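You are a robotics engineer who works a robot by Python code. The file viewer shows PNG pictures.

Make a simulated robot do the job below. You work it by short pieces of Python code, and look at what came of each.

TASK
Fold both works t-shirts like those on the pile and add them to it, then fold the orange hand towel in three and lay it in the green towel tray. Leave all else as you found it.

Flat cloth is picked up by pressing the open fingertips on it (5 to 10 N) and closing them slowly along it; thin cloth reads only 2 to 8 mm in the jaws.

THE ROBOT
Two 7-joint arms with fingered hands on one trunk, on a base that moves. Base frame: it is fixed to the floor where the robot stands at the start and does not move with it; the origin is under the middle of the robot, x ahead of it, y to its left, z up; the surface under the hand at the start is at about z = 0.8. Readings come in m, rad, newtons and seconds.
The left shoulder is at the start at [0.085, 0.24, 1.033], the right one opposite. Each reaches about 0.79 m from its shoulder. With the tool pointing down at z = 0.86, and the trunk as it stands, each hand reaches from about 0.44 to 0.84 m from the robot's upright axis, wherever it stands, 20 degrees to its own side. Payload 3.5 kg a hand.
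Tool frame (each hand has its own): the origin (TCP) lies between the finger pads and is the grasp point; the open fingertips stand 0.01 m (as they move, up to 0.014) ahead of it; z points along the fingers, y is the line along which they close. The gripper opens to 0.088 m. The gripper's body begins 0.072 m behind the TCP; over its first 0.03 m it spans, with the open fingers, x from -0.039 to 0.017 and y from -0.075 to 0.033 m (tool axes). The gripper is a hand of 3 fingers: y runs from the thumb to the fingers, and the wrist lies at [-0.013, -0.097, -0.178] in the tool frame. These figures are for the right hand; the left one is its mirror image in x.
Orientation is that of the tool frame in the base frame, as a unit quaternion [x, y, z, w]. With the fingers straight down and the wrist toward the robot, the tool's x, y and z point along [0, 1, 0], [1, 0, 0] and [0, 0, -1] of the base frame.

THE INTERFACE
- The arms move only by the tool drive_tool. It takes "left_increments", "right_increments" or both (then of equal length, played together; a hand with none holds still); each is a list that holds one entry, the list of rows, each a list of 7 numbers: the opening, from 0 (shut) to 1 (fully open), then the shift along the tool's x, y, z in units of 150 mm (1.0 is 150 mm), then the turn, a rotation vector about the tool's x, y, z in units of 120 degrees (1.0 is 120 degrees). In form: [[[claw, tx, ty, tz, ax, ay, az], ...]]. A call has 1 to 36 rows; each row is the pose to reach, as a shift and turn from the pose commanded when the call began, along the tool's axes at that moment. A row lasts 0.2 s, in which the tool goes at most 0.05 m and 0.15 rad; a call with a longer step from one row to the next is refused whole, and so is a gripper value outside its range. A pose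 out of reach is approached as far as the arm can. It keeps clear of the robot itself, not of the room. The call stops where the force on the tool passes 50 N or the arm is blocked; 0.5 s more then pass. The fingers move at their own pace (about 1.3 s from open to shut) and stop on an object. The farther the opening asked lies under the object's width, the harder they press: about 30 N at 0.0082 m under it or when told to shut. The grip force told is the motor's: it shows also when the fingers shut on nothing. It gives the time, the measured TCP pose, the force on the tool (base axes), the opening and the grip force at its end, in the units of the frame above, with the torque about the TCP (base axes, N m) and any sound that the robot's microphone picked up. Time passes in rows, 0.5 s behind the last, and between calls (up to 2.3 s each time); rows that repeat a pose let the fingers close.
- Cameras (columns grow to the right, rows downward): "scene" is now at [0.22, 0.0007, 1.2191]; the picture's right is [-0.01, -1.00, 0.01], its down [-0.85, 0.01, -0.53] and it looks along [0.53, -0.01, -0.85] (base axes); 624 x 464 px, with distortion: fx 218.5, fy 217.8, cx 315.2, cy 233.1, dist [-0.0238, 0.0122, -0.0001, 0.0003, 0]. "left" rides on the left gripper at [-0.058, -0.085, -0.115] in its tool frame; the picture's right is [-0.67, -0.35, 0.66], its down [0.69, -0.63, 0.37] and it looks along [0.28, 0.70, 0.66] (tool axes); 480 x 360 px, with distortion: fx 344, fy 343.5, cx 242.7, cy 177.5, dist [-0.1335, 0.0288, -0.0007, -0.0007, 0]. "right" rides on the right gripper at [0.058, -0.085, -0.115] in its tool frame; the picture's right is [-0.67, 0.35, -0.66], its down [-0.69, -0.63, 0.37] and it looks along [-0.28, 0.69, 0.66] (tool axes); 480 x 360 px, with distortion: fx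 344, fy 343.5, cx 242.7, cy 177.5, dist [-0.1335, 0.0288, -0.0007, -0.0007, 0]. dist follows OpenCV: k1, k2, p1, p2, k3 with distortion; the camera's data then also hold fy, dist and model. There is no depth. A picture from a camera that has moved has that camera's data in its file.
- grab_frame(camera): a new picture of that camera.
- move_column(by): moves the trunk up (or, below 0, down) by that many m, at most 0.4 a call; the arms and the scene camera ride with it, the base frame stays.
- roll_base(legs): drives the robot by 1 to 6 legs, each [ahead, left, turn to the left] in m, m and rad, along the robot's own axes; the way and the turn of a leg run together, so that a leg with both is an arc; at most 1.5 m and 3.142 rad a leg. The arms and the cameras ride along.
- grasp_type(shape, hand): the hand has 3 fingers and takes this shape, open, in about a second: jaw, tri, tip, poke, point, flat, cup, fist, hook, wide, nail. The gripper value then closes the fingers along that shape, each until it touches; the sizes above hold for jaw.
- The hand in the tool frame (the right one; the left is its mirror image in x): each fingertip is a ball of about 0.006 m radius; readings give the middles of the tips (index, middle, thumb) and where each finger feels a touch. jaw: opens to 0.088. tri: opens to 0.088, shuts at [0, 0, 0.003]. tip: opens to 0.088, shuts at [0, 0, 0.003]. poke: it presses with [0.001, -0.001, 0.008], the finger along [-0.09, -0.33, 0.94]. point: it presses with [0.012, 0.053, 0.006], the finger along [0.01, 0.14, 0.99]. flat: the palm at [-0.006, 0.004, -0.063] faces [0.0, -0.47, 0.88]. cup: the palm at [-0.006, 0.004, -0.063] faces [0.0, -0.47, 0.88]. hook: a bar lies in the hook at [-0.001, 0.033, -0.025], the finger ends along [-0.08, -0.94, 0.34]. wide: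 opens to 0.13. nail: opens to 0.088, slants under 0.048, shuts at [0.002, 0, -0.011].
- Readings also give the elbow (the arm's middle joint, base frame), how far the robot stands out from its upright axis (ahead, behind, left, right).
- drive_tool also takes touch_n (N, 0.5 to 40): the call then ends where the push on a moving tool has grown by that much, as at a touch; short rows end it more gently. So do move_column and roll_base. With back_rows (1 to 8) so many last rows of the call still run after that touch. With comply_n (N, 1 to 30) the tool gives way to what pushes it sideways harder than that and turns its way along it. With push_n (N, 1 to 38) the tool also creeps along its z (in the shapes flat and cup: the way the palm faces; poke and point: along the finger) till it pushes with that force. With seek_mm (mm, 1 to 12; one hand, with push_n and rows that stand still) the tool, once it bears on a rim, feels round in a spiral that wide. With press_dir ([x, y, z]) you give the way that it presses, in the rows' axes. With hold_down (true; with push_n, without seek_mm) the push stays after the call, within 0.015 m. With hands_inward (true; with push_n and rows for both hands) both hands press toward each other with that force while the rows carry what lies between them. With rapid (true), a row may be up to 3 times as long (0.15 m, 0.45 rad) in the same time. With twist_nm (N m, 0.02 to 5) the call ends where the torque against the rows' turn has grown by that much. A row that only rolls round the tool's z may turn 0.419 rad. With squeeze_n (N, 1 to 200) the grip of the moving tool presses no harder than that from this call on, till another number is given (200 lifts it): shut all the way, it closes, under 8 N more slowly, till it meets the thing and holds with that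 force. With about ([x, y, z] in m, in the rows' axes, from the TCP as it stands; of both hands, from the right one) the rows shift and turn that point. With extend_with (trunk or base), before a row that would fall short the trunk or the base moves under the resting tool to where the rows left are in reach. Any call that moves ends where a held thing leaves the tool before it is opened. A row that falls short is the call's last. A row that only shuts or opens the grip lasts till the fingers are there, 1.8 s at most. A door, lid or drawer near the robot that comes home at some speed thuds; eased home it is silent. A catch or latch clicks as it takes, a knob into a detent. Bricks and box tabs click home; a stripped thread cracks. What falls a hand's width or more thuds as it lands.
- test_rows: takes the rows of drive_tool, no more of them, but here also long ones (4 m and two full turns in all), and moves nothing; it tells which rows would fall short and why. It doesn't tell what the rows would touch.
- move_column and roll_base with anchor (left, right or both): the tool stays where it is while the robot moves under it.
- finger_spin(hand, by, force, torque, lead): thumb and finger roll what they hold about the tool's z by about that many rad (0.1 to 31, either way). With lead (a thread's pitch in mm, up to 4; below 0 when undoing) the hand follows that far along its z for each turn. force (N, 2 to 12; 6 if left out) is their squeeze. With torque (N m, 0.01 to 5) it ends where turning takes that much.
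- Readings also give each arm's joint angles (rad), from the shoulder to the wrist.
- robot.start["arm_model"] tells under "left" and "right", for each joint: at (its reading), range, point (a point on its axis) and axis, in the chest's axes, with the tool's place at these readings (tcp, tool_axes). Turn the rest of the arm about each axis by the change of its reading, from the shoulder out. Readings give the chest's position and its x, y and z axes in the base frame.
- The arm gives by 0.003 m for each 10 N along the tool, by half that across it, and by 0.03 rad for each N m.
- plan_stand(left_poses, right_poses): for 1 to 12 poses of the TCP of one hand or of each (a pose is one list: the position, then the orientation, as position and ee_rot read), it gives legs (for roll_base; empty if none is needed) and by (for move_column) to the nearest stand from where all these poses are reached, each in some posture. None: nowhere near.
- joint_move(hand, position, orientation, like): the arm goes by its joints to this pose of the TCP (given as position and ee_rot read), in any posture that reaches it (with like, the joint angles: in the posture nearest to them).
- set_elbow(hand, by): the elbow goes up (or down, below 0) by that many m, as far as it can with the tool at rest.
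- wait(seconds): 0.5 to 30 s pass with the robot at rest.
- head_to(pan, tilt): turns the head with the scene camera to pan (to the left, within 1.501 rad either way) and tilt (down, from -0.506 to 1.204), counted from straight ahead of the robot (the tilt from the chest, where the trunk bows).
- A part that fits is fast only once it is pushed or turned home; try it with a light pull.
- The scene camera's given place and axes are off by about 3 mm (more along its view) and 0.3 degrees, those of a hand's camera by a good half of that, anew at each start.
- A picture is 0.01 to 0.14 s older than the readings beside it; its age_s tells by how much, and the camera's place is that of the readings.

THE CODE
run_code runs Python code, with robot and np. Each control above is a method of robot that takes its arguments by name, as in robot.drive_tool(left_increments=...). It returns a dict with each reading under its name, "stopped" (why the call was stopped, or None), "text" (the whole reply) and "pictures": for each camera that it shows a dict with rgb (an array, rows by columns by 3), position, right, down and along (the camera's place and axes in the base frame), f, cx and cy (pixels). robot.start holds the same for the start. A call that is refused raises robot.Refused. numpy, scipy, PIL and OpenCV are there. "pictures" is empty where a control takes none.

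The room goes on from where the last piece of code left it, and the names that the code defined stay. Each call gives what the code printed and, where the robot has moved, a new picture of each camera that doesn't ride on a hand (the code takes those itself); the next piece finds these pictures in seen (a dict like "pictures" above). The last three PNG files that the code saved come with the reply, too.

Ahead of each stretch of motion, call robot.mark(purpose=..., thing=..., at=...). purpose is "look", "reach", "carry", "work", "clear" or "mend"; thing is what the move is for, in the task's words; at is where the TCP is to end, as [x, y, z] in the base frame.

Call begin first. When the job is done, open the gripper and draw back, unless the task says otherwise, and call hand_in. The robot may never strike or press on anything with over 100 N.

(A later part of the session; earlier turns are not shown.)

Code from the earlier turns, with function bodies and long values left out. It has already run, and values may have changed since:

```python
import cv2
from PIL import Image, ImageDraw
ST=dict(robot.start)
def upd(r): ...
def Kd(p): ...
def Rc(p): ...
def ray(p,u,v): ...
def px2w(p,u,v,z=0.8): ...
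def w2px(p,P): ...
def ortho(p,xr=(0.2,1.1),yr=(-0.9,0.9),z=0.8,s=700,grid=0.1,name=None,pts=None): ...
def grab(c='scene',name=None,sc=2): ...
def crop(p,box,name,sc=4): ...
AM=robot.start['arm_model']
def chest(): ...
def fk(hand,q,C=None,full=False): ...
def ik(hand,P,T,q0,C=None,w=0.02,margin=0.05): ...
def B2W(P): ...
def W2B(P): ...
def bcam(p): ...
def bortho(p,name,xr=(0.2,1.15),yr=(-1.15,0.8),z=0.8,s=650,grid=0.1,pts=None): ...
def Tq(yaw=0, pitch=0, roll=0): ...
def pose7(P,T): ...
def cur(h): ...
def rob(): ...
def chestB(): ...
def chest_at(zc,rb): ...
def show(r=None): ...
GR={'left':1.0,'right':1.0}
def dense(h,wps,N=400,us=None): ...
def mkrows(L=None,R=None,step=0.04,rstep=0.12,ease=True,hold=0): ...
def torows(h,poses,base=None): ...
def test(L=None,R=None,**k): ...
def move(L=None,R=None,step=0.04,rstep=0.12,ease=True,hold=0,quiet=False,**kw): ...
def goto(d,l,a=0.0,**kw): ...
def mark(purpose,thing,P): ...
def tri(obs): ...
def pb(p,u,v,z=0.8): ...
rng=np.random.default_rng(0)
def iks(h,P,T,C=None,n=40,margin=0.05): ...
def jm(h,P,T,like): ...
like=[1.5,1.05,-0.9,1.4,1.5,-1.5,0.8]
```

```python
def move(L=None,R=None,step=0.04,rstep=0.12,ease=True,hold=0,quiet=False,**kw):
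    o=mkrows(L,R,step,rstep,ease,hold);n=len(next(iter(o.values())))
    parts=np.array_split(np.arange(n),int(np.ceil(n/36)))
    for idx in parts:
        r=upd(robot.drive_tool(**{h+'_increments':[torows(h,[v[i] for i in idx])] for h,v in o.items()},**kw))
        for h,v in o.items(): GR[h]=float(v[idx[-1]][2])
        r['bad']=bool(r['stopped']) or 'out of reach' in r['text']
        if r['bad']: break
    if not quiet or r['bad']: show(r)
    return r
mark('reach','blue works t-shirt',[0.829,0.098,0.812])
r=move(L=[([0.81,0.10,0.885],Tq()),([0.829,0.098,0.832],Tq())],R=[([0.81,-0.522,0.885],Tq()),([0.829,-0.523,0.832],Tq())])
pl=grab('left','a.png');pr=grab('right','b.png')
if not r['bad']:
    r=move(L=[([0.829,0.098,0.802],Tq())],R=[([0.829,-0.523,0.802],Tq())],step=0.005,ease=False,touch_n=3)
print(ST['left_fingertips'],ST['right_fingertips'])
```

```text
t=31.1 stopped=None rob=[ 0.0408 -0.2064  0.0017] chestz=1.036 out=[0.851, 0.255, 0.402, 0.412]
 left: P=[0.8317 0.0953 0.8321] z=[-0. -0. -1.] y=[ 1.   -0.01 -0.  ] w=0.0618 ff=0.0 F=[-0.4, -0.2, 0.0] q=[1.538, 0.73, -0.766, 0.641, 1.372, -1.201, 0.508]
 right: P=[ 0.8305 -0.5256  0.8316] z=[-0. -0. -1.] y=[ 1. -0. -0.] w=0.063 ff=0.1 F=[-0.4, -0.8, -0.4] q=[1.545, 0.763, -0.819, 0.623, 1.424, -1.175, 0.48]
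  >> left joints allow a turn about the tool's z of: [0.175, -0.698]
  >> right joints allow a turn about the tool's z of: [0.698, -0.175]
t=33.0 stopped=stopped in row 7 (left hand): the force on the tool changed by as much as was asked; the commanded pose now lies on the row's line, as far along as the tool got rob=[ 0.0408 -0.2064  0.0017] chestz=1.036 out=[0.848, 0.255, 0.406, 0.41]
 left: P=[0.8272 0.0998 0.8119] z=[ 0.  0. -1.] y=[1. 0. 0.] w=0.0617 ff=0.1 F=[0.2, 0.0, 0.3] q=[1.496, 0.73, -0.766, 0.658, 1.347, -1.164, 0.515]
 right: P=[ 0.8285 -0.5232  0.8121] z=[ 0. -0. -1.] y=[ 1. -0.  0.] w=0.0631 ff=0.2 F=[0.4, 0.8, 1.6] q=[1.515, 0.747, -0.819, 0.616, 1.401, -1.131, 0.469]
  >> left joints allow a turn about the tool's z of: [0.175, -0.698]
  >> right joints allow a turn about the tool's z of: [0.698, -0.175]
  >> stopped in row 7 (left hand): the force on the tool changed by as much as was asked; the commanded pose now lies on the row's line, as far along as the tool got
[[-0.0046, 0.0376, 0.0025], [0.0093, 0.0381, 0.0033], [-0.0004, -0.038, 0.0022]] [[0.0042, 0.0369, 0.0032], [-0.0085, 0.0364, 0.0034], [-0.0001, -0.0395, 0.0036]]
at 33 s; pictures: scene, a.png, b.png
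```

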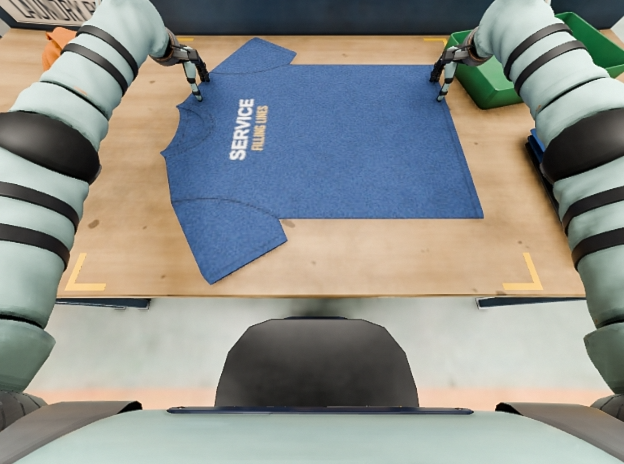

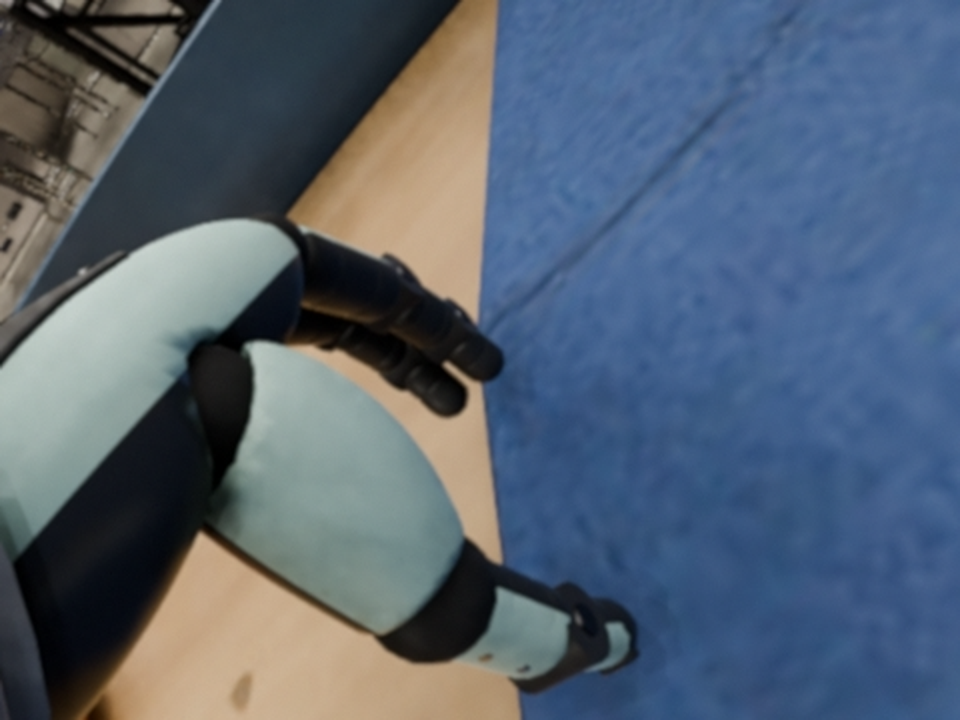

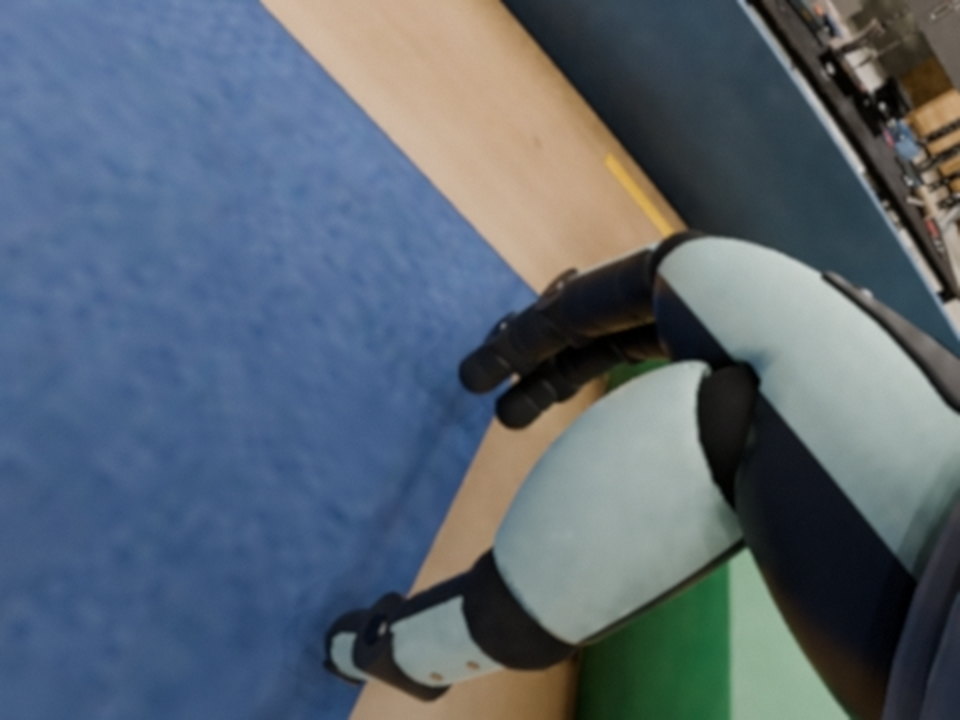

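```python
def pinch(hands,push=7,n=10,pre=3,post=2,**kw):
    a={}
    for h in hands:
        g=GR[h]
        a[h+'_increments']=[[[g,0,0,0,0,0,0]]*pre+[[float(g*(1-(i+1)/n)),0,0,0,0,0,0] for i in range(n)]+[[0,0,0,0,0,0,0]]*post]
    r=upd(robot.drive_tool(**a,push_n=push,**kw))
    for h in hands: GR[h]=0.0
    show(r);return r
mark('reach','blue works t-shirt',[0.829,0.098,0.81])
r=pinch(['left','right'])
print(ST['left_fingertips'],ST['right_fingertips'])
pl=grab('left');pr=grab('right')
mark('work','blue works t-shirt',[0.80,0.098,0.87])
r=move(L=[([0.81,0.098,0.87],Tq())],R=[([0.81,-0.523,0.87],Tq())],step=0.02)
pl2=grab('left');pr2=grab('right')
def tile(ps,name,sc=1.5,cols=2):
    ims=[cv2.resize(p['rgb'],(int(480*sc),int(360*sc)),interpolation=cv2.INTER_CUBIC) for p in ps]
    while len(ims)%cols: ims.append(ims[0]*0)
    Image.fromarray(np.vstack([np.hstack(ims[i:i+cols]) for i in range(0,len(ims),cols)])).save(name)
tile([pl,pr,pl2,pr2],'a.png')
P5=grab('scene','b.png')
```

```text
t=39.1 stopped=None rob=[ 0.0408 -0.2064  0.0017] chestz=1.037 out=[0.83, 0.256, 0.402, 0.409]
 left: P=[0.8271 0.0992 0.8099] z=[ 0. -0. -1.] y=[ 1. -0.  0.] w=0.0066 ff=29.7 F=[-0.6, -1.1, 8.8] q=[1.499, 0.717, -0.763, 0.632, 1.346, -1.148, 0.496]
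 right: P=[ 0.8286 -0.5224  0.8119] z=[ 0. -0. -1.] y=[1.   0.01 0.  ] w=0.0045 ff=30.0 F=[1.8, 0.1, 8.0] q=[1.517, 0.733, -0.812, 0.588, 1.403, -1.117, 0.436]
  >> left joints allow a turn about the tool's z of: [0.175, -0.698]
  >> right joints allow a turn about the tool's z of: [0.698, -0.175]
[[-0.0059, 0.0092, 0.0033], [0.0078, 0.0077, 0.0014], [-0.0006, -0.0039, -0.0001]] [[0.0058, 0.0089, 0.0035], [-0.0114, 0.0062, 0.0019], [0.0, -0.0026, -0.0005]]
t=41.3 stopped=None rob=[ 0.0408 -0.2064  0.0017] chestz=1.037 out=[0.813, 0.255, 0.436, 0.444]
 left: P=[0.8124 0.0982 0.8666] z=[-0.  0. -1.] y=[ 1.  0. -0.] w=0.0026 ff=30.1 F=[0.6, -0.2, 0.3] q=[1.501, 0.836, -0.735, 0.878, 1.393, -1.347, 0.675]
 right: P=[ 0.8101 -0.5241  0.8637] z=[ 0.  0. -1.] y=[ 1.   -0.01  0.  ] w=0.0013 ff=30.1 F=[0.1, 0.0, 0.2] q=[1.506, 0.876, -0.785, 0.867, 1.442, -1.307, 0.644]
  >> left joints allow a turn about the tool's z of: [0.524, -1.047]
  >> right joints allow a turn about the tool's z of: [1.047, -0.524]
at 42 s; pictures: scene, a.png, b.png
```

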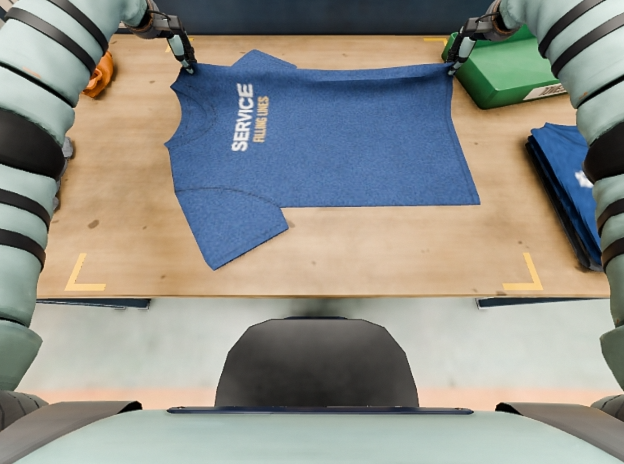

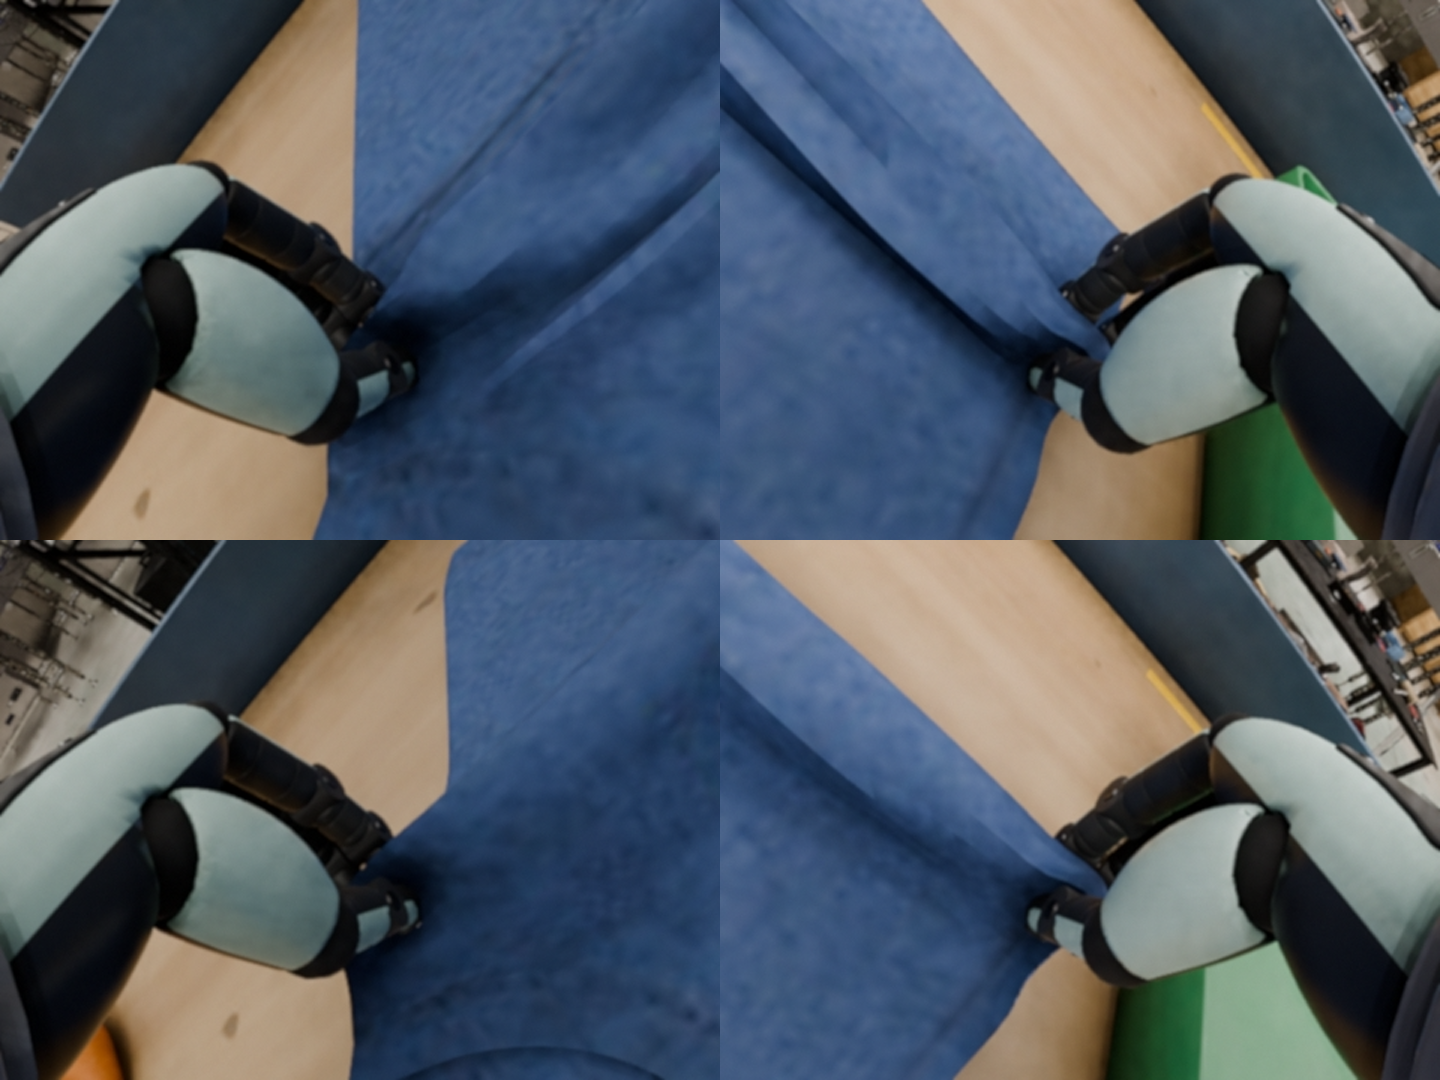

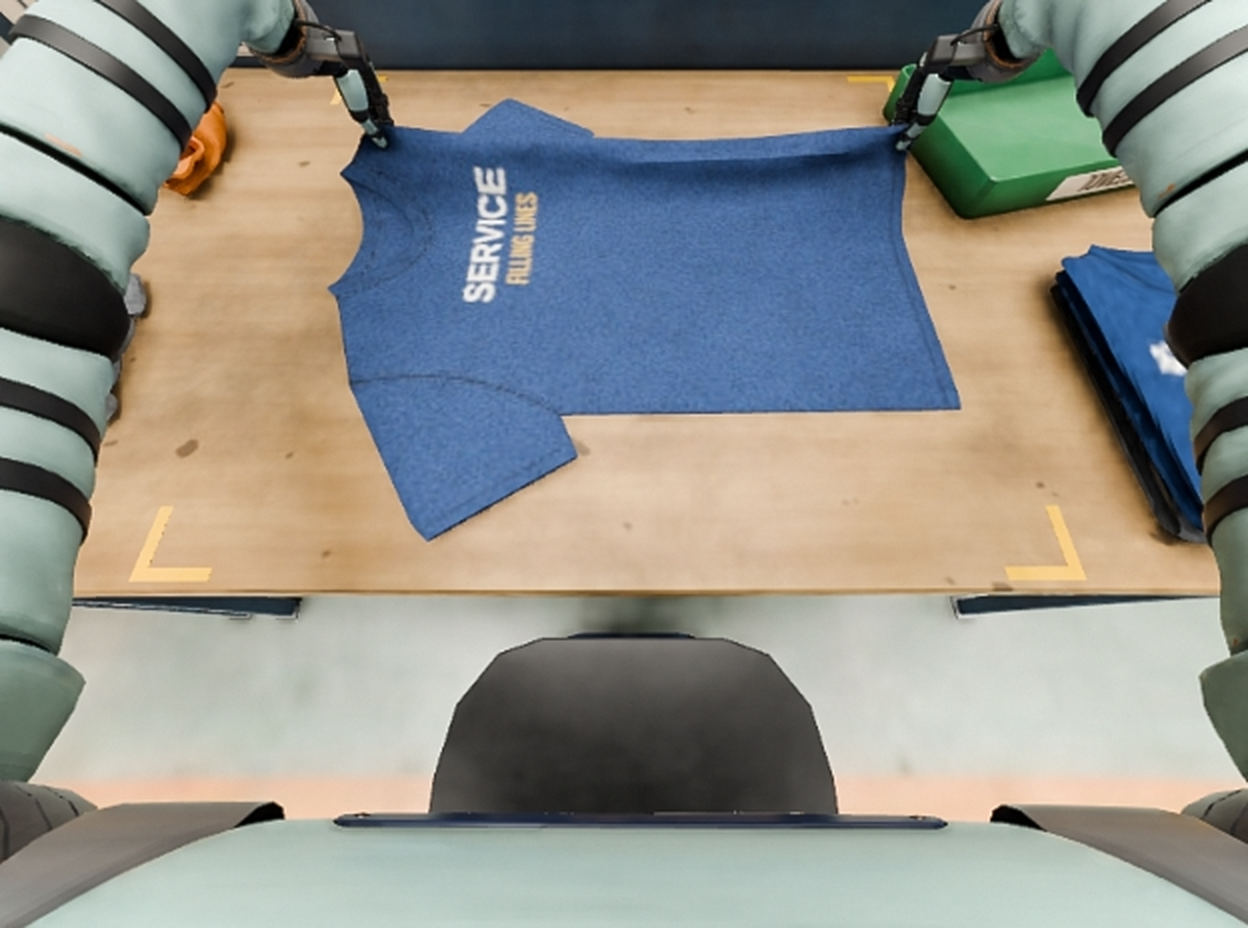

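```python
mark('work','blue works t-shirt',[0.80,0.10,1.34])
r=move(L=[([0.77,0.100,0.97],Tq(0,20)),([0.75,0.101,1.11],Tq(0,48))],R=[([0.77,-0.525,0.97],Tq(0,20)),([0.75,-0.526,1.11],Tq(0,48))],step=0.035)
pa=grab('scene')
if not r['bad']:
    r=upd(robot.move_column(by=0.22));show(r)
P5=grab('scene','b.png')
tile([pa,P5,grab('left'),grab('right')],'a.png')
```

```text
t=45.1 stopped=None rob=[ 0.0408 -0.2064  0.0017] chestz=1.038 out=[0.728, 0.256, 0.549, 0.555]
 left: P=[0.748  0.1014 1.1081] z=[ 0.74  0.   -0.67] y=[ 0.67 -0.    0.74] w=0.0025 ff=30.2 F=[0.5, -1.7, -1.9] q=[1.285, 1.269, -0.461, 1.772, 0.841, -1.086, 1.176]
 right: P=[ 0.7526 -0.5246  1.1108] z=[ 0.74  0.01 -0.67] y=[0.67 0.01 0.74] w=0.0007 ff=29.7 F=[0.1, 0.3, -0.8] q=[1.3, 1.326, -0.506, 1.738, 0.866, -1.004, 1.154]
  >> left joints allow a turn about the tool's z of: [0.524, -2.443]
  >> right joints allow a turn about the tool's z of: [2.443, -0.349]
t=48.7 stopped=None rob=[ 0.0408 -0.2064  0.0017] chestz=1.269 out=[0.729, 0.256, 0.483, 0.494]
 left: P=[0.7496 0.0999 1.3274] z=[ 0.74  0.   -0.67] y=[ 0.67 -0.    0.74] w=0.0025 ff=30.2 F=[-0.1, -1.3, -0.8] q=[1.096, 0.846, -0.33, 1.405, 0.719, -0.983, 0.794]
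 right: P=[ 0.7527 -0.5258  1.3286] z=[ 0.74 -0.   -0.67] y=[0.67 0.   0.74] w=0.0007 ff=30.2 F=[-0.6, 1.3, -0.6] q=[1.107, 0.901, -0.372, 1.377, 0.754, -0.923, 0.787]
at 50 s; pictures: scene, b.png, a.png
```

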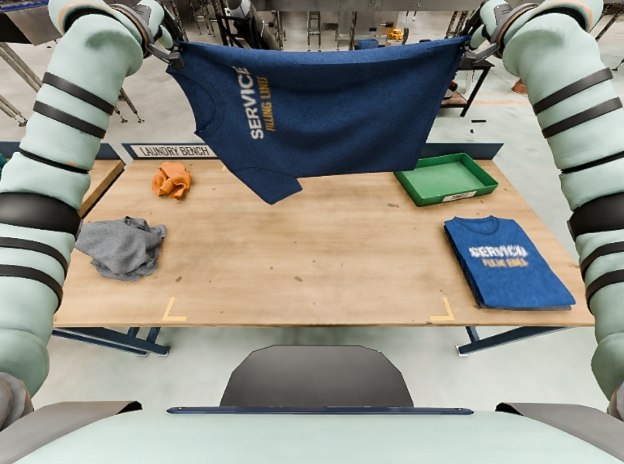

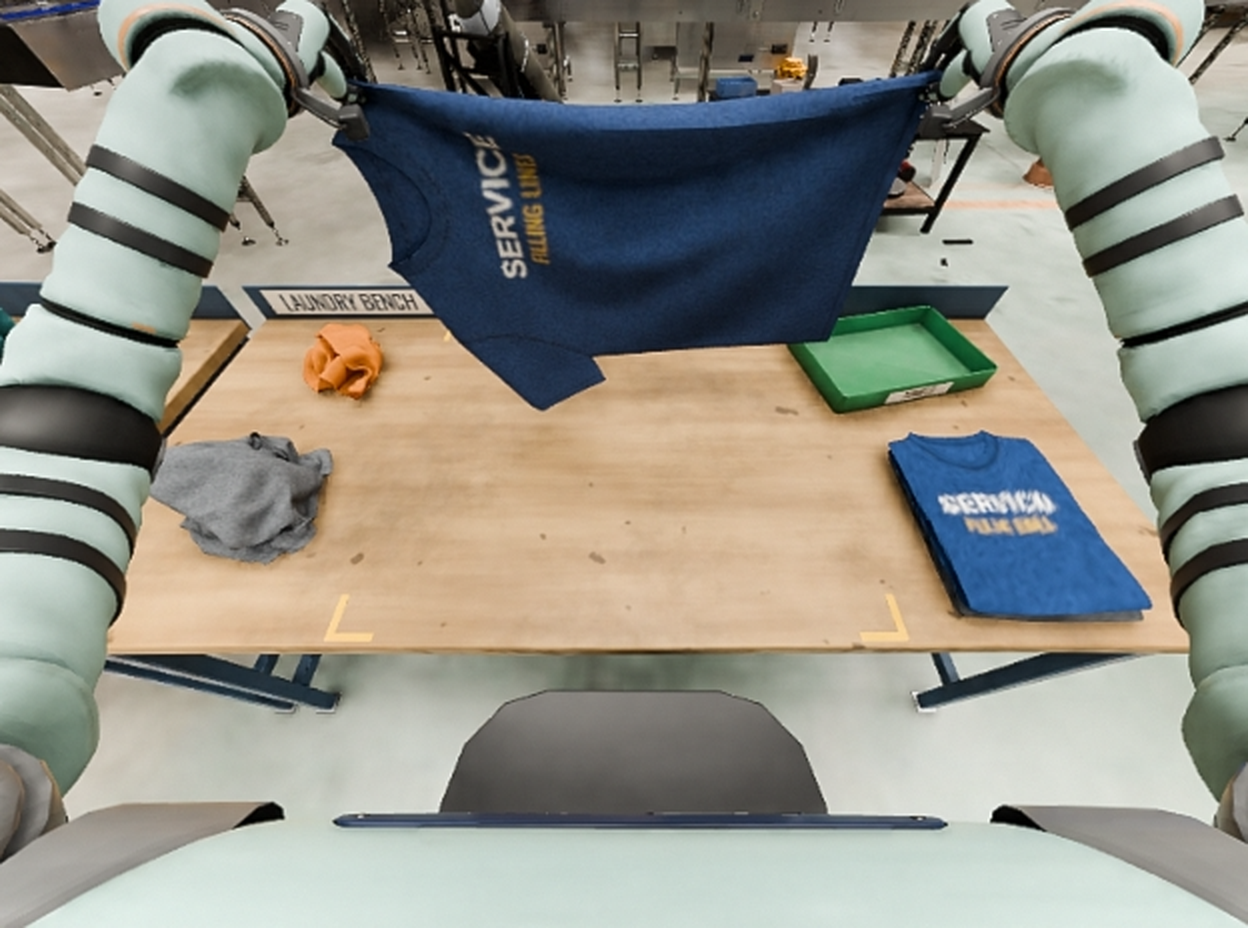

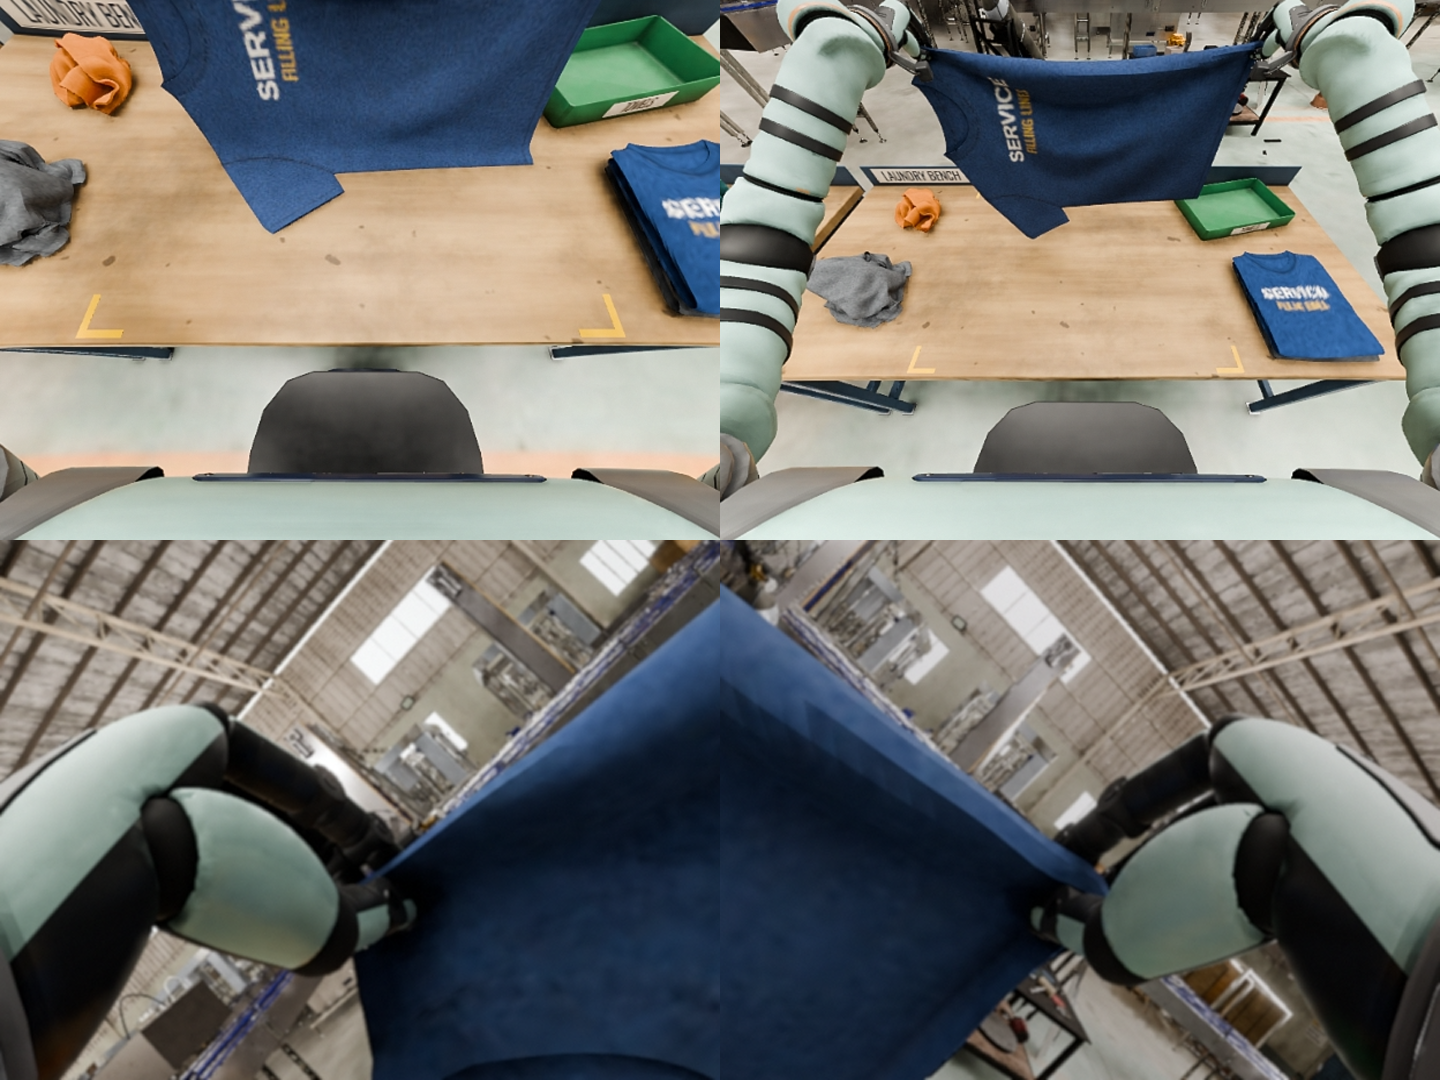

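```python
def pd(p,u,v,d,ax=0):
    o=W2B(p['position']);r=W2B(ray(p,u,v));return o+r*(d-o[ax])/r[ax]
print(pd(P5,272,204,0.75),pb(P5,272,204),pd(P5,414,169,0.75),pd(P5,298,178,0.75))
def both(path,lL,lR):
    return dict(L=[([d,lL,z],Tq(0,p))+tuple(g) for d,z,p,*g in path],R=[([d,lR,z],Tq(0,p))+tuple(g) for d,z,p,*g in path])
path=[(0.825,1.335,58),(0.80,1.285,55),(0.60,1.075,42),(0.42,0.885,32),(0.345,0.822,28)]
test(**both(path,0.101,-0.526))
```

```text
[ 0.75   -0.03    0.8254] [ 0.7745 -0.0231  0.8   ] [ 0.75   -0.5449  0.9984] [ 0.75   -0.1441  0.9586]
22 rows: every row is in reach
left fingertips at the last pose, as now bent (base frame): [[0.346, 0.125, 0.821], [0.343, 0.14, 0.822], [0.335, 0.129, 0.818]]
right fingertips at the last pose, as now bent (base frame): [[0.397, -0.488, 0.824], [0.395, -0.505, 0.824], [0.386, -0.494, 0.822]]
at 50 s; pictures: scene
```

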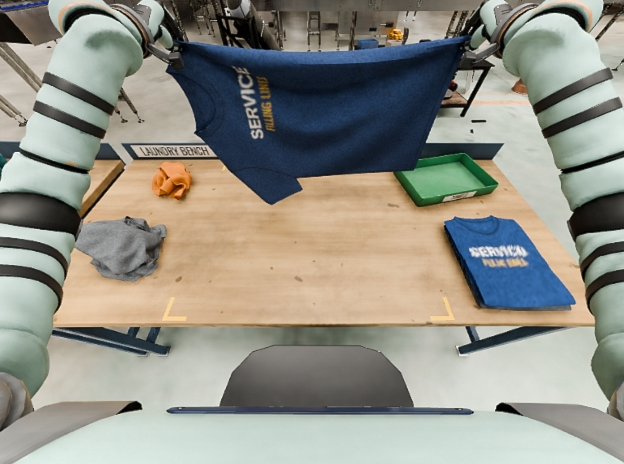

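```python
path=[(0.835,1.328,60),(0.81,1.285,57),(0.60,1.075,42),(0.42,0.89,32),(0.335,0.822,28)]
r=test(**both(path,0.101,-0.526))
if 'every row' in r['text']:
    mark('work','blue works t-shirt',[0.335,0.101,0.822])
    r=move(**both(path,0.101,-0.526),step=0.03)
    P6=grab('scene','a.png');bortho(P6,'b.png',xr=(0.2,1.0),yr=(-0.7,0.3),s=1000)
    tile([grab('left'),grab('right')],'c.png')
```

```text
23 rows: every row is in reach
left fingertips at the last pose, as now bent (base frame): [[0.336, 0.124, 0.821], [0.333, 0.139, 0.822], [0.325, 0.128, 0.818]]
right fingertips at the last pose, as now bent (base frame): [[0.387, -0.489, 0.824], [0.385, -0.506, 0.824], [0.376, -0.495, 0.822]]
t=57.0 stopped=None rob=[ 0.0408 -0.2064  0.0017] chestz=1.269 out=[0.323, 0.256, 0.413, 0.425]
 left: P=[0.3382 0.1006 0.8203] z=[ 0.47  0.   -0.88] y=[0.88 0.   0.47] w=0.0025 ff=30.3 F=[-0.6, -0.7, -0.1] q=[-0.583, 0.429, -0.171, 1.988, -0.321, -0.253, 0.81]
 right: P=[ 0.3328 -0.526   0.8232] z=[ 0.47 -0.   -0.88] y=[0.88 0.01 0.47] w=0.0008 ff=30.0 F=[0.4, 0.3, -0.1] q=[-0.597, 0.471, -0.147, 1.99, -0.269, -0.229, 0.785]
  >> left joints allow a turn about the tool's z of: [4.538, -0.524]
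  >> right joints allow a turn about the tool's z of: [0.698, -4.363]
at 57 s; pictures: scene, a.png, b.png, c.png
```

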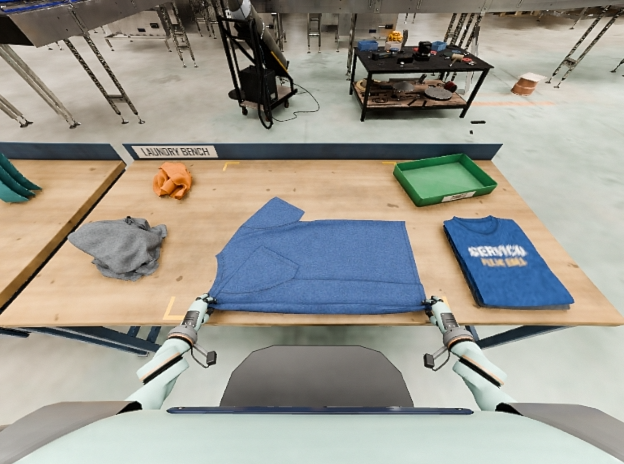

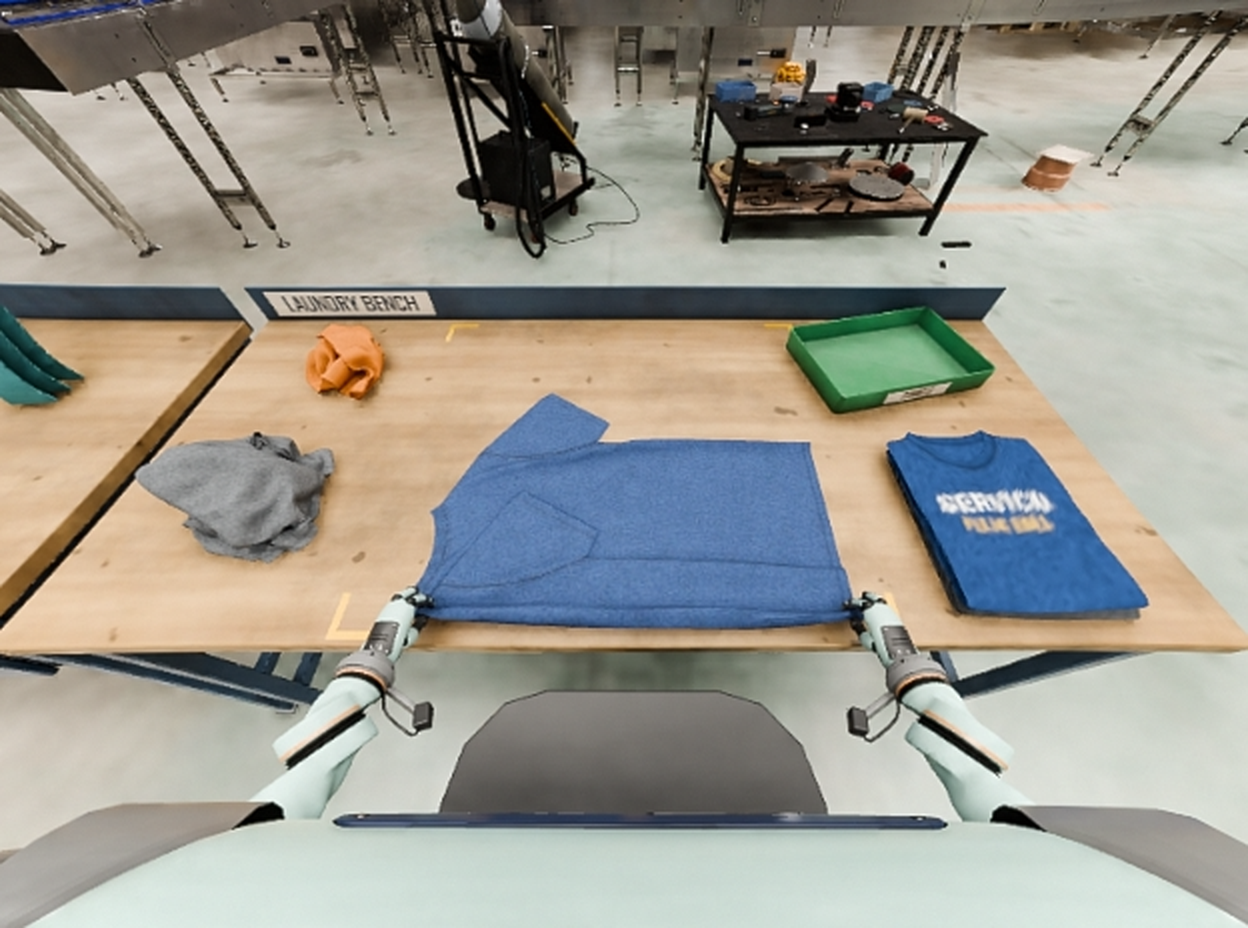

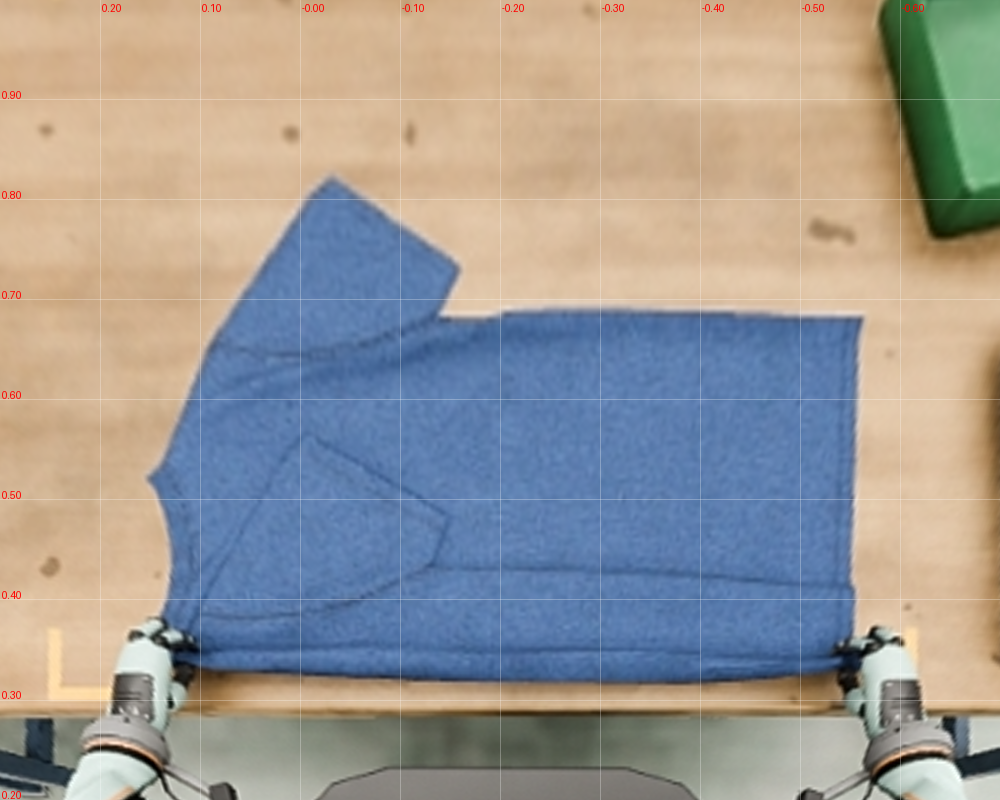

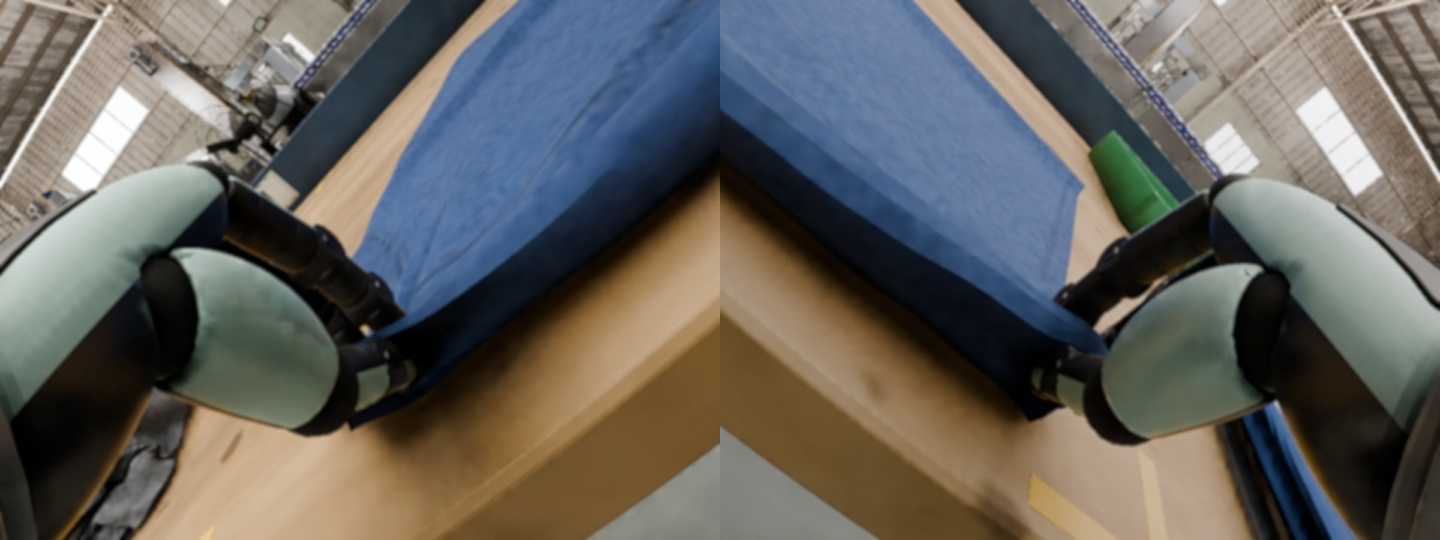

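```python
mark('clear','blue works t-shirt',[0.36,0.17,0.90])
r=move(L=[([0.335,0.103,0.826],Tq(0,26),0.42),([0.33,0.155,0.845],Tq(0,24),0.45),([0.40,0.18,0.93],Tq(0,15),0.5)],
       R=[([0.333,-0.528,0.827],Tq(0,26),0.42),([0.33,-0.58,0.845],Tq(0,24),0.45),([0.40,-0.60,0.93],Tq(0,15),0.5)],step=0.03)
P7=grab('scene','a.png');bortho(P7,'b.png',xr=(0.2,1.0),yr=(-0.7,0.3),s=1000)
```

```text
t=59.8 stopped=None rob=[ 0.0408 -0.2064  0.0017] chestz=1.269 out=[0.407, 0.256, 0.588, 0.591]
 left: P=[0.3999 0.1791 0.9307] z=[ 0.27 -0.   -0.96] y=[0.96 0.   0.27] w=0.0434 ff=0.1 F=[-0.6, -0.4, -0.1] q=[-0.363, 1.148, -0.131, 2.185, 0.468, -0.764, 1.1]
 right: P=[ 0.4007 -0.6011  0.9308] z=[ 0.26  0.01 -0.97] y=[ 0.97 -0.    0.26] w=0.0426 ff=0.1 F=[-0.2, 0.4, 0.1] q=[-0.372, 1.178, -0.119, 2.161, 0.494, -0.728, 1.089]
  >> left joints allow a turn about the tool's z of: [0.698, -1.92]
  >> right joints allow a turn about the tool's z of: [2.094, -0.524]
at 60 s; pictures: scene, a.png, b.png
```

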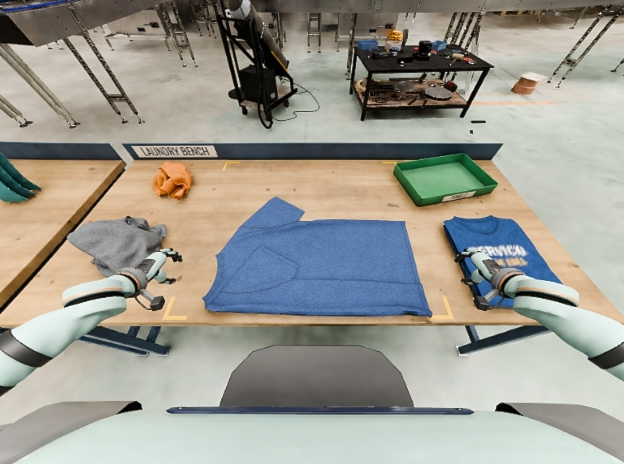

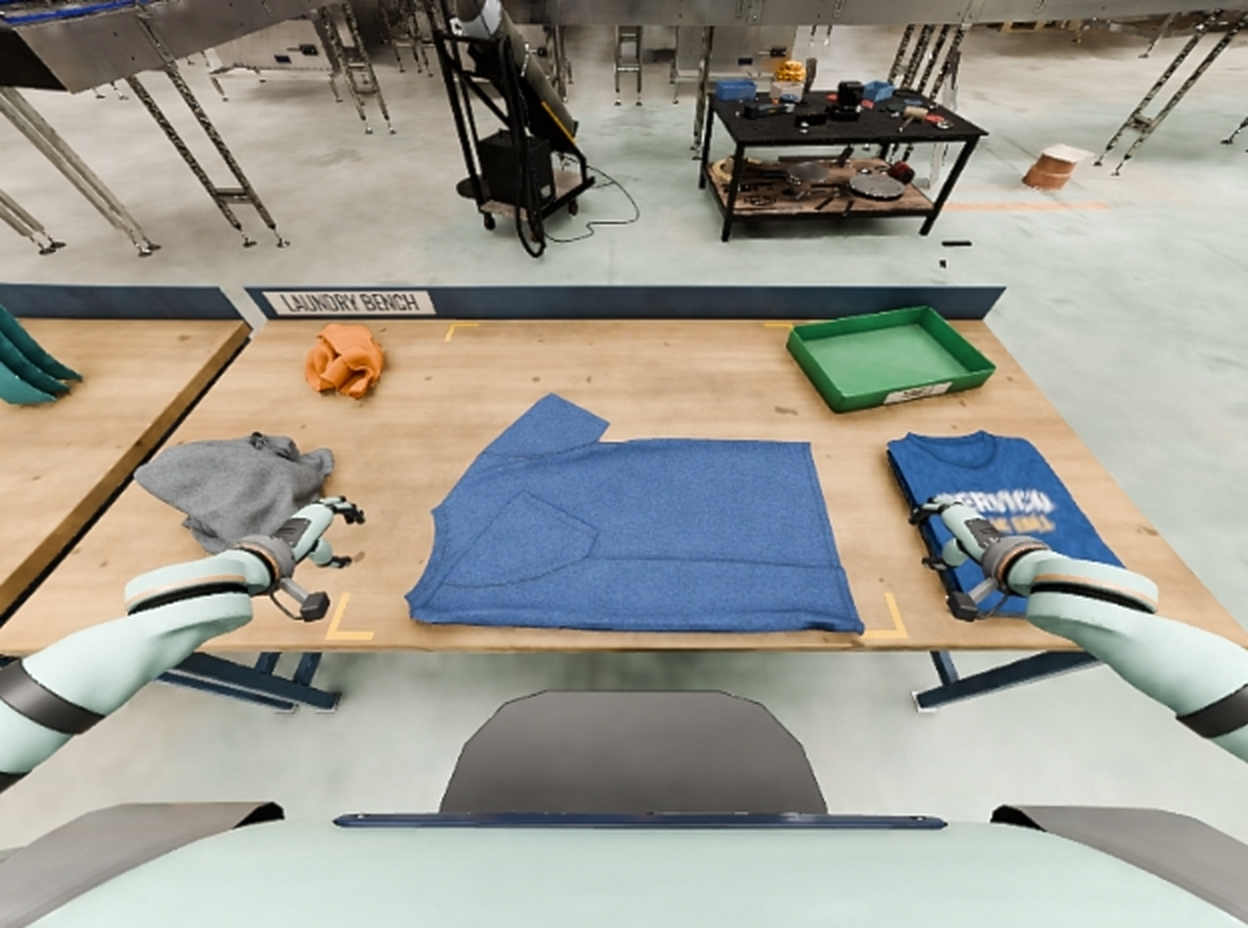

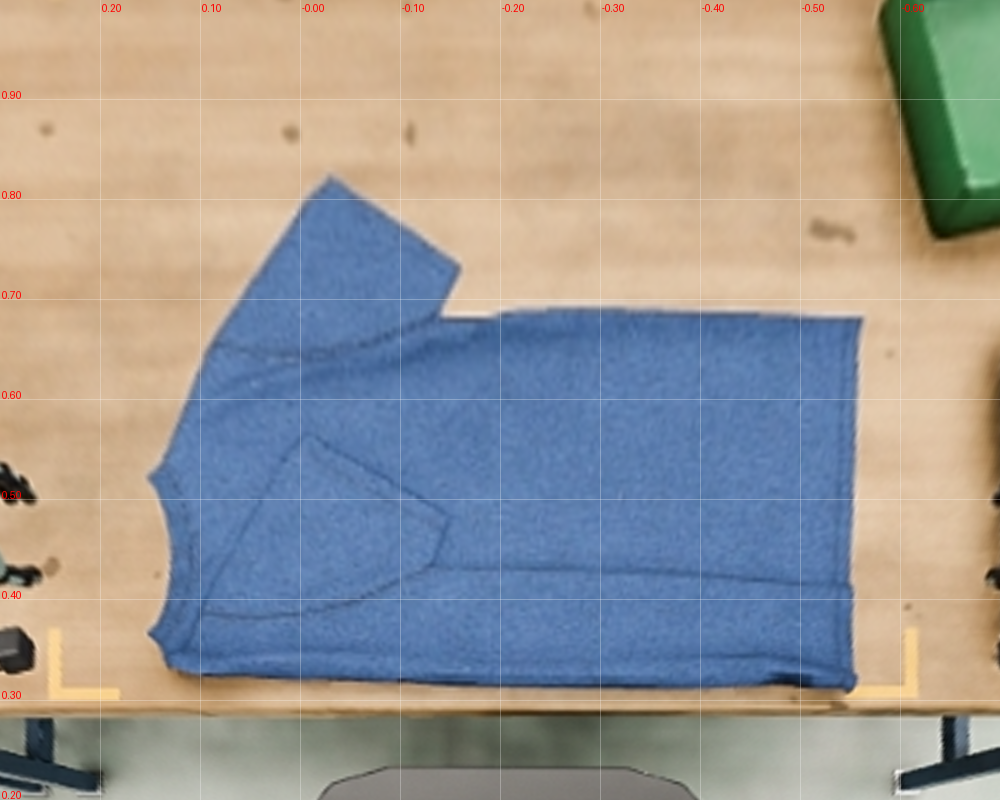

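```python
mark('reach','blue works t-shirt',[0.782,-0.033,0.83])
r=move(L=[([0.58,0.07,1.02],Tq(0,8),0.45),([0.72,-0.025,1.04],Tq(0,5),0.42)],R=[([0.53,-0.56,1.0],Tq(0,5),0.4),([0.64,-0.54,1.03],Tq(),0.33)])
r=upd(robot.move_column(by=-0.15));show(r)
LP=[([0.782,-0.033,0.83],Tq())];RP=[([0.655,-0.54,0.83],Tq())]
test(L=LP+[([0.765,-0.033,0.81],Tq()),([0.584,-0.033,0.96],Tq(0,20)),([0.415,-0.033,0.83],Tq(0,30))],R=RP+[([0.642,-0.54,0.81],Tq()),([0.58,-0.54,0.86],Tq(0,20)),([0.525,-0.54,0.825],Tq(0,30))])
tile([grab('left'),grab('right')],'c.png')
```

```text
t=63.3 stopped=None rob=[ 0.0409 -0.2064  0.0017] chestz=1.268 out=[0.73, 0.256, 0.395, 0.522]
 left: P=[ 0.7189 -0.0267  1.0385] z=[ 0.08  0.   -1.  ] y=[ 1.   -0.    0.08] w=0.0367 ff=0.0 F=[0.2, -0.2, -0.3] q=[1.084, 0.517, -0.63, 1.094, 0.962, -1.36, 0.963]
 right: P=[ 0.6376 -0.537   1.0294] z=[ 0. -0. -1.] y=[1. 0. 0.] w=0.0294 ff=0.0 F=[-0.5, 0.4, -0.1] q=[0.82, 0.949, -0.571, 1.449, 1.264, -1.377, 0.88]
  >> left joints allow a turn about the tool's z of: [0.873, -1.047]
  >> right joints allow a turn about the tool's z of: [1.92, -1.396]
t=65.7 stopped=None rob=[ 0.0409 -0.2064  0.0017] chestz=1.115 out=[0.729, 0.256, 0.388, 0.552]
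 left: P=[ 0.719  -0.0249  0.8896] z=[ 0.09  0.   -1.  ] y=[ 1.   -0.    0.09] w=0.037 ff=0.0 F=[-0.5, 0.2, -1.2] q=[1.019, 0.463, -0.312, 1.407, 0.859, -1.662, 0.988]
 right: P=[ 0.6381 -0.5394  0.8798] z=[ 0.01 -0.   -1.  ] y=[1.   0.   0.01] w=0.0294 ff=0.0 F=[-0.3, 0.7, 0.0] q=[0.831, 1.11, -0.506, 1.688, 1.3, -1.412, 1.014]
17 rows: left hand would fall short: row 13, 14, 15, 16, 17 (row 13: joint 4 at its end (1 is at the shoulder); short by 0.008 m and 0.0 rad; the last pose is in reach with the trunk moved by 0.05 m; with extend_with the robot looks for a place from which the rows are in reach)
left fingertips at the last pose, as now bent (base frame): [[0.439, 0.0, 0.84], [0.437, 0.014, 0.84], [0.395, 0.002, 0.815]]
right fingertips at the last pose, as now bent (base frame): [[0.59, -0.484, 0.832], [0.592, -0.498, 0.832], [0.555, -0.493, 0.812]]
at 66 s; pictures: scene, c.png
```

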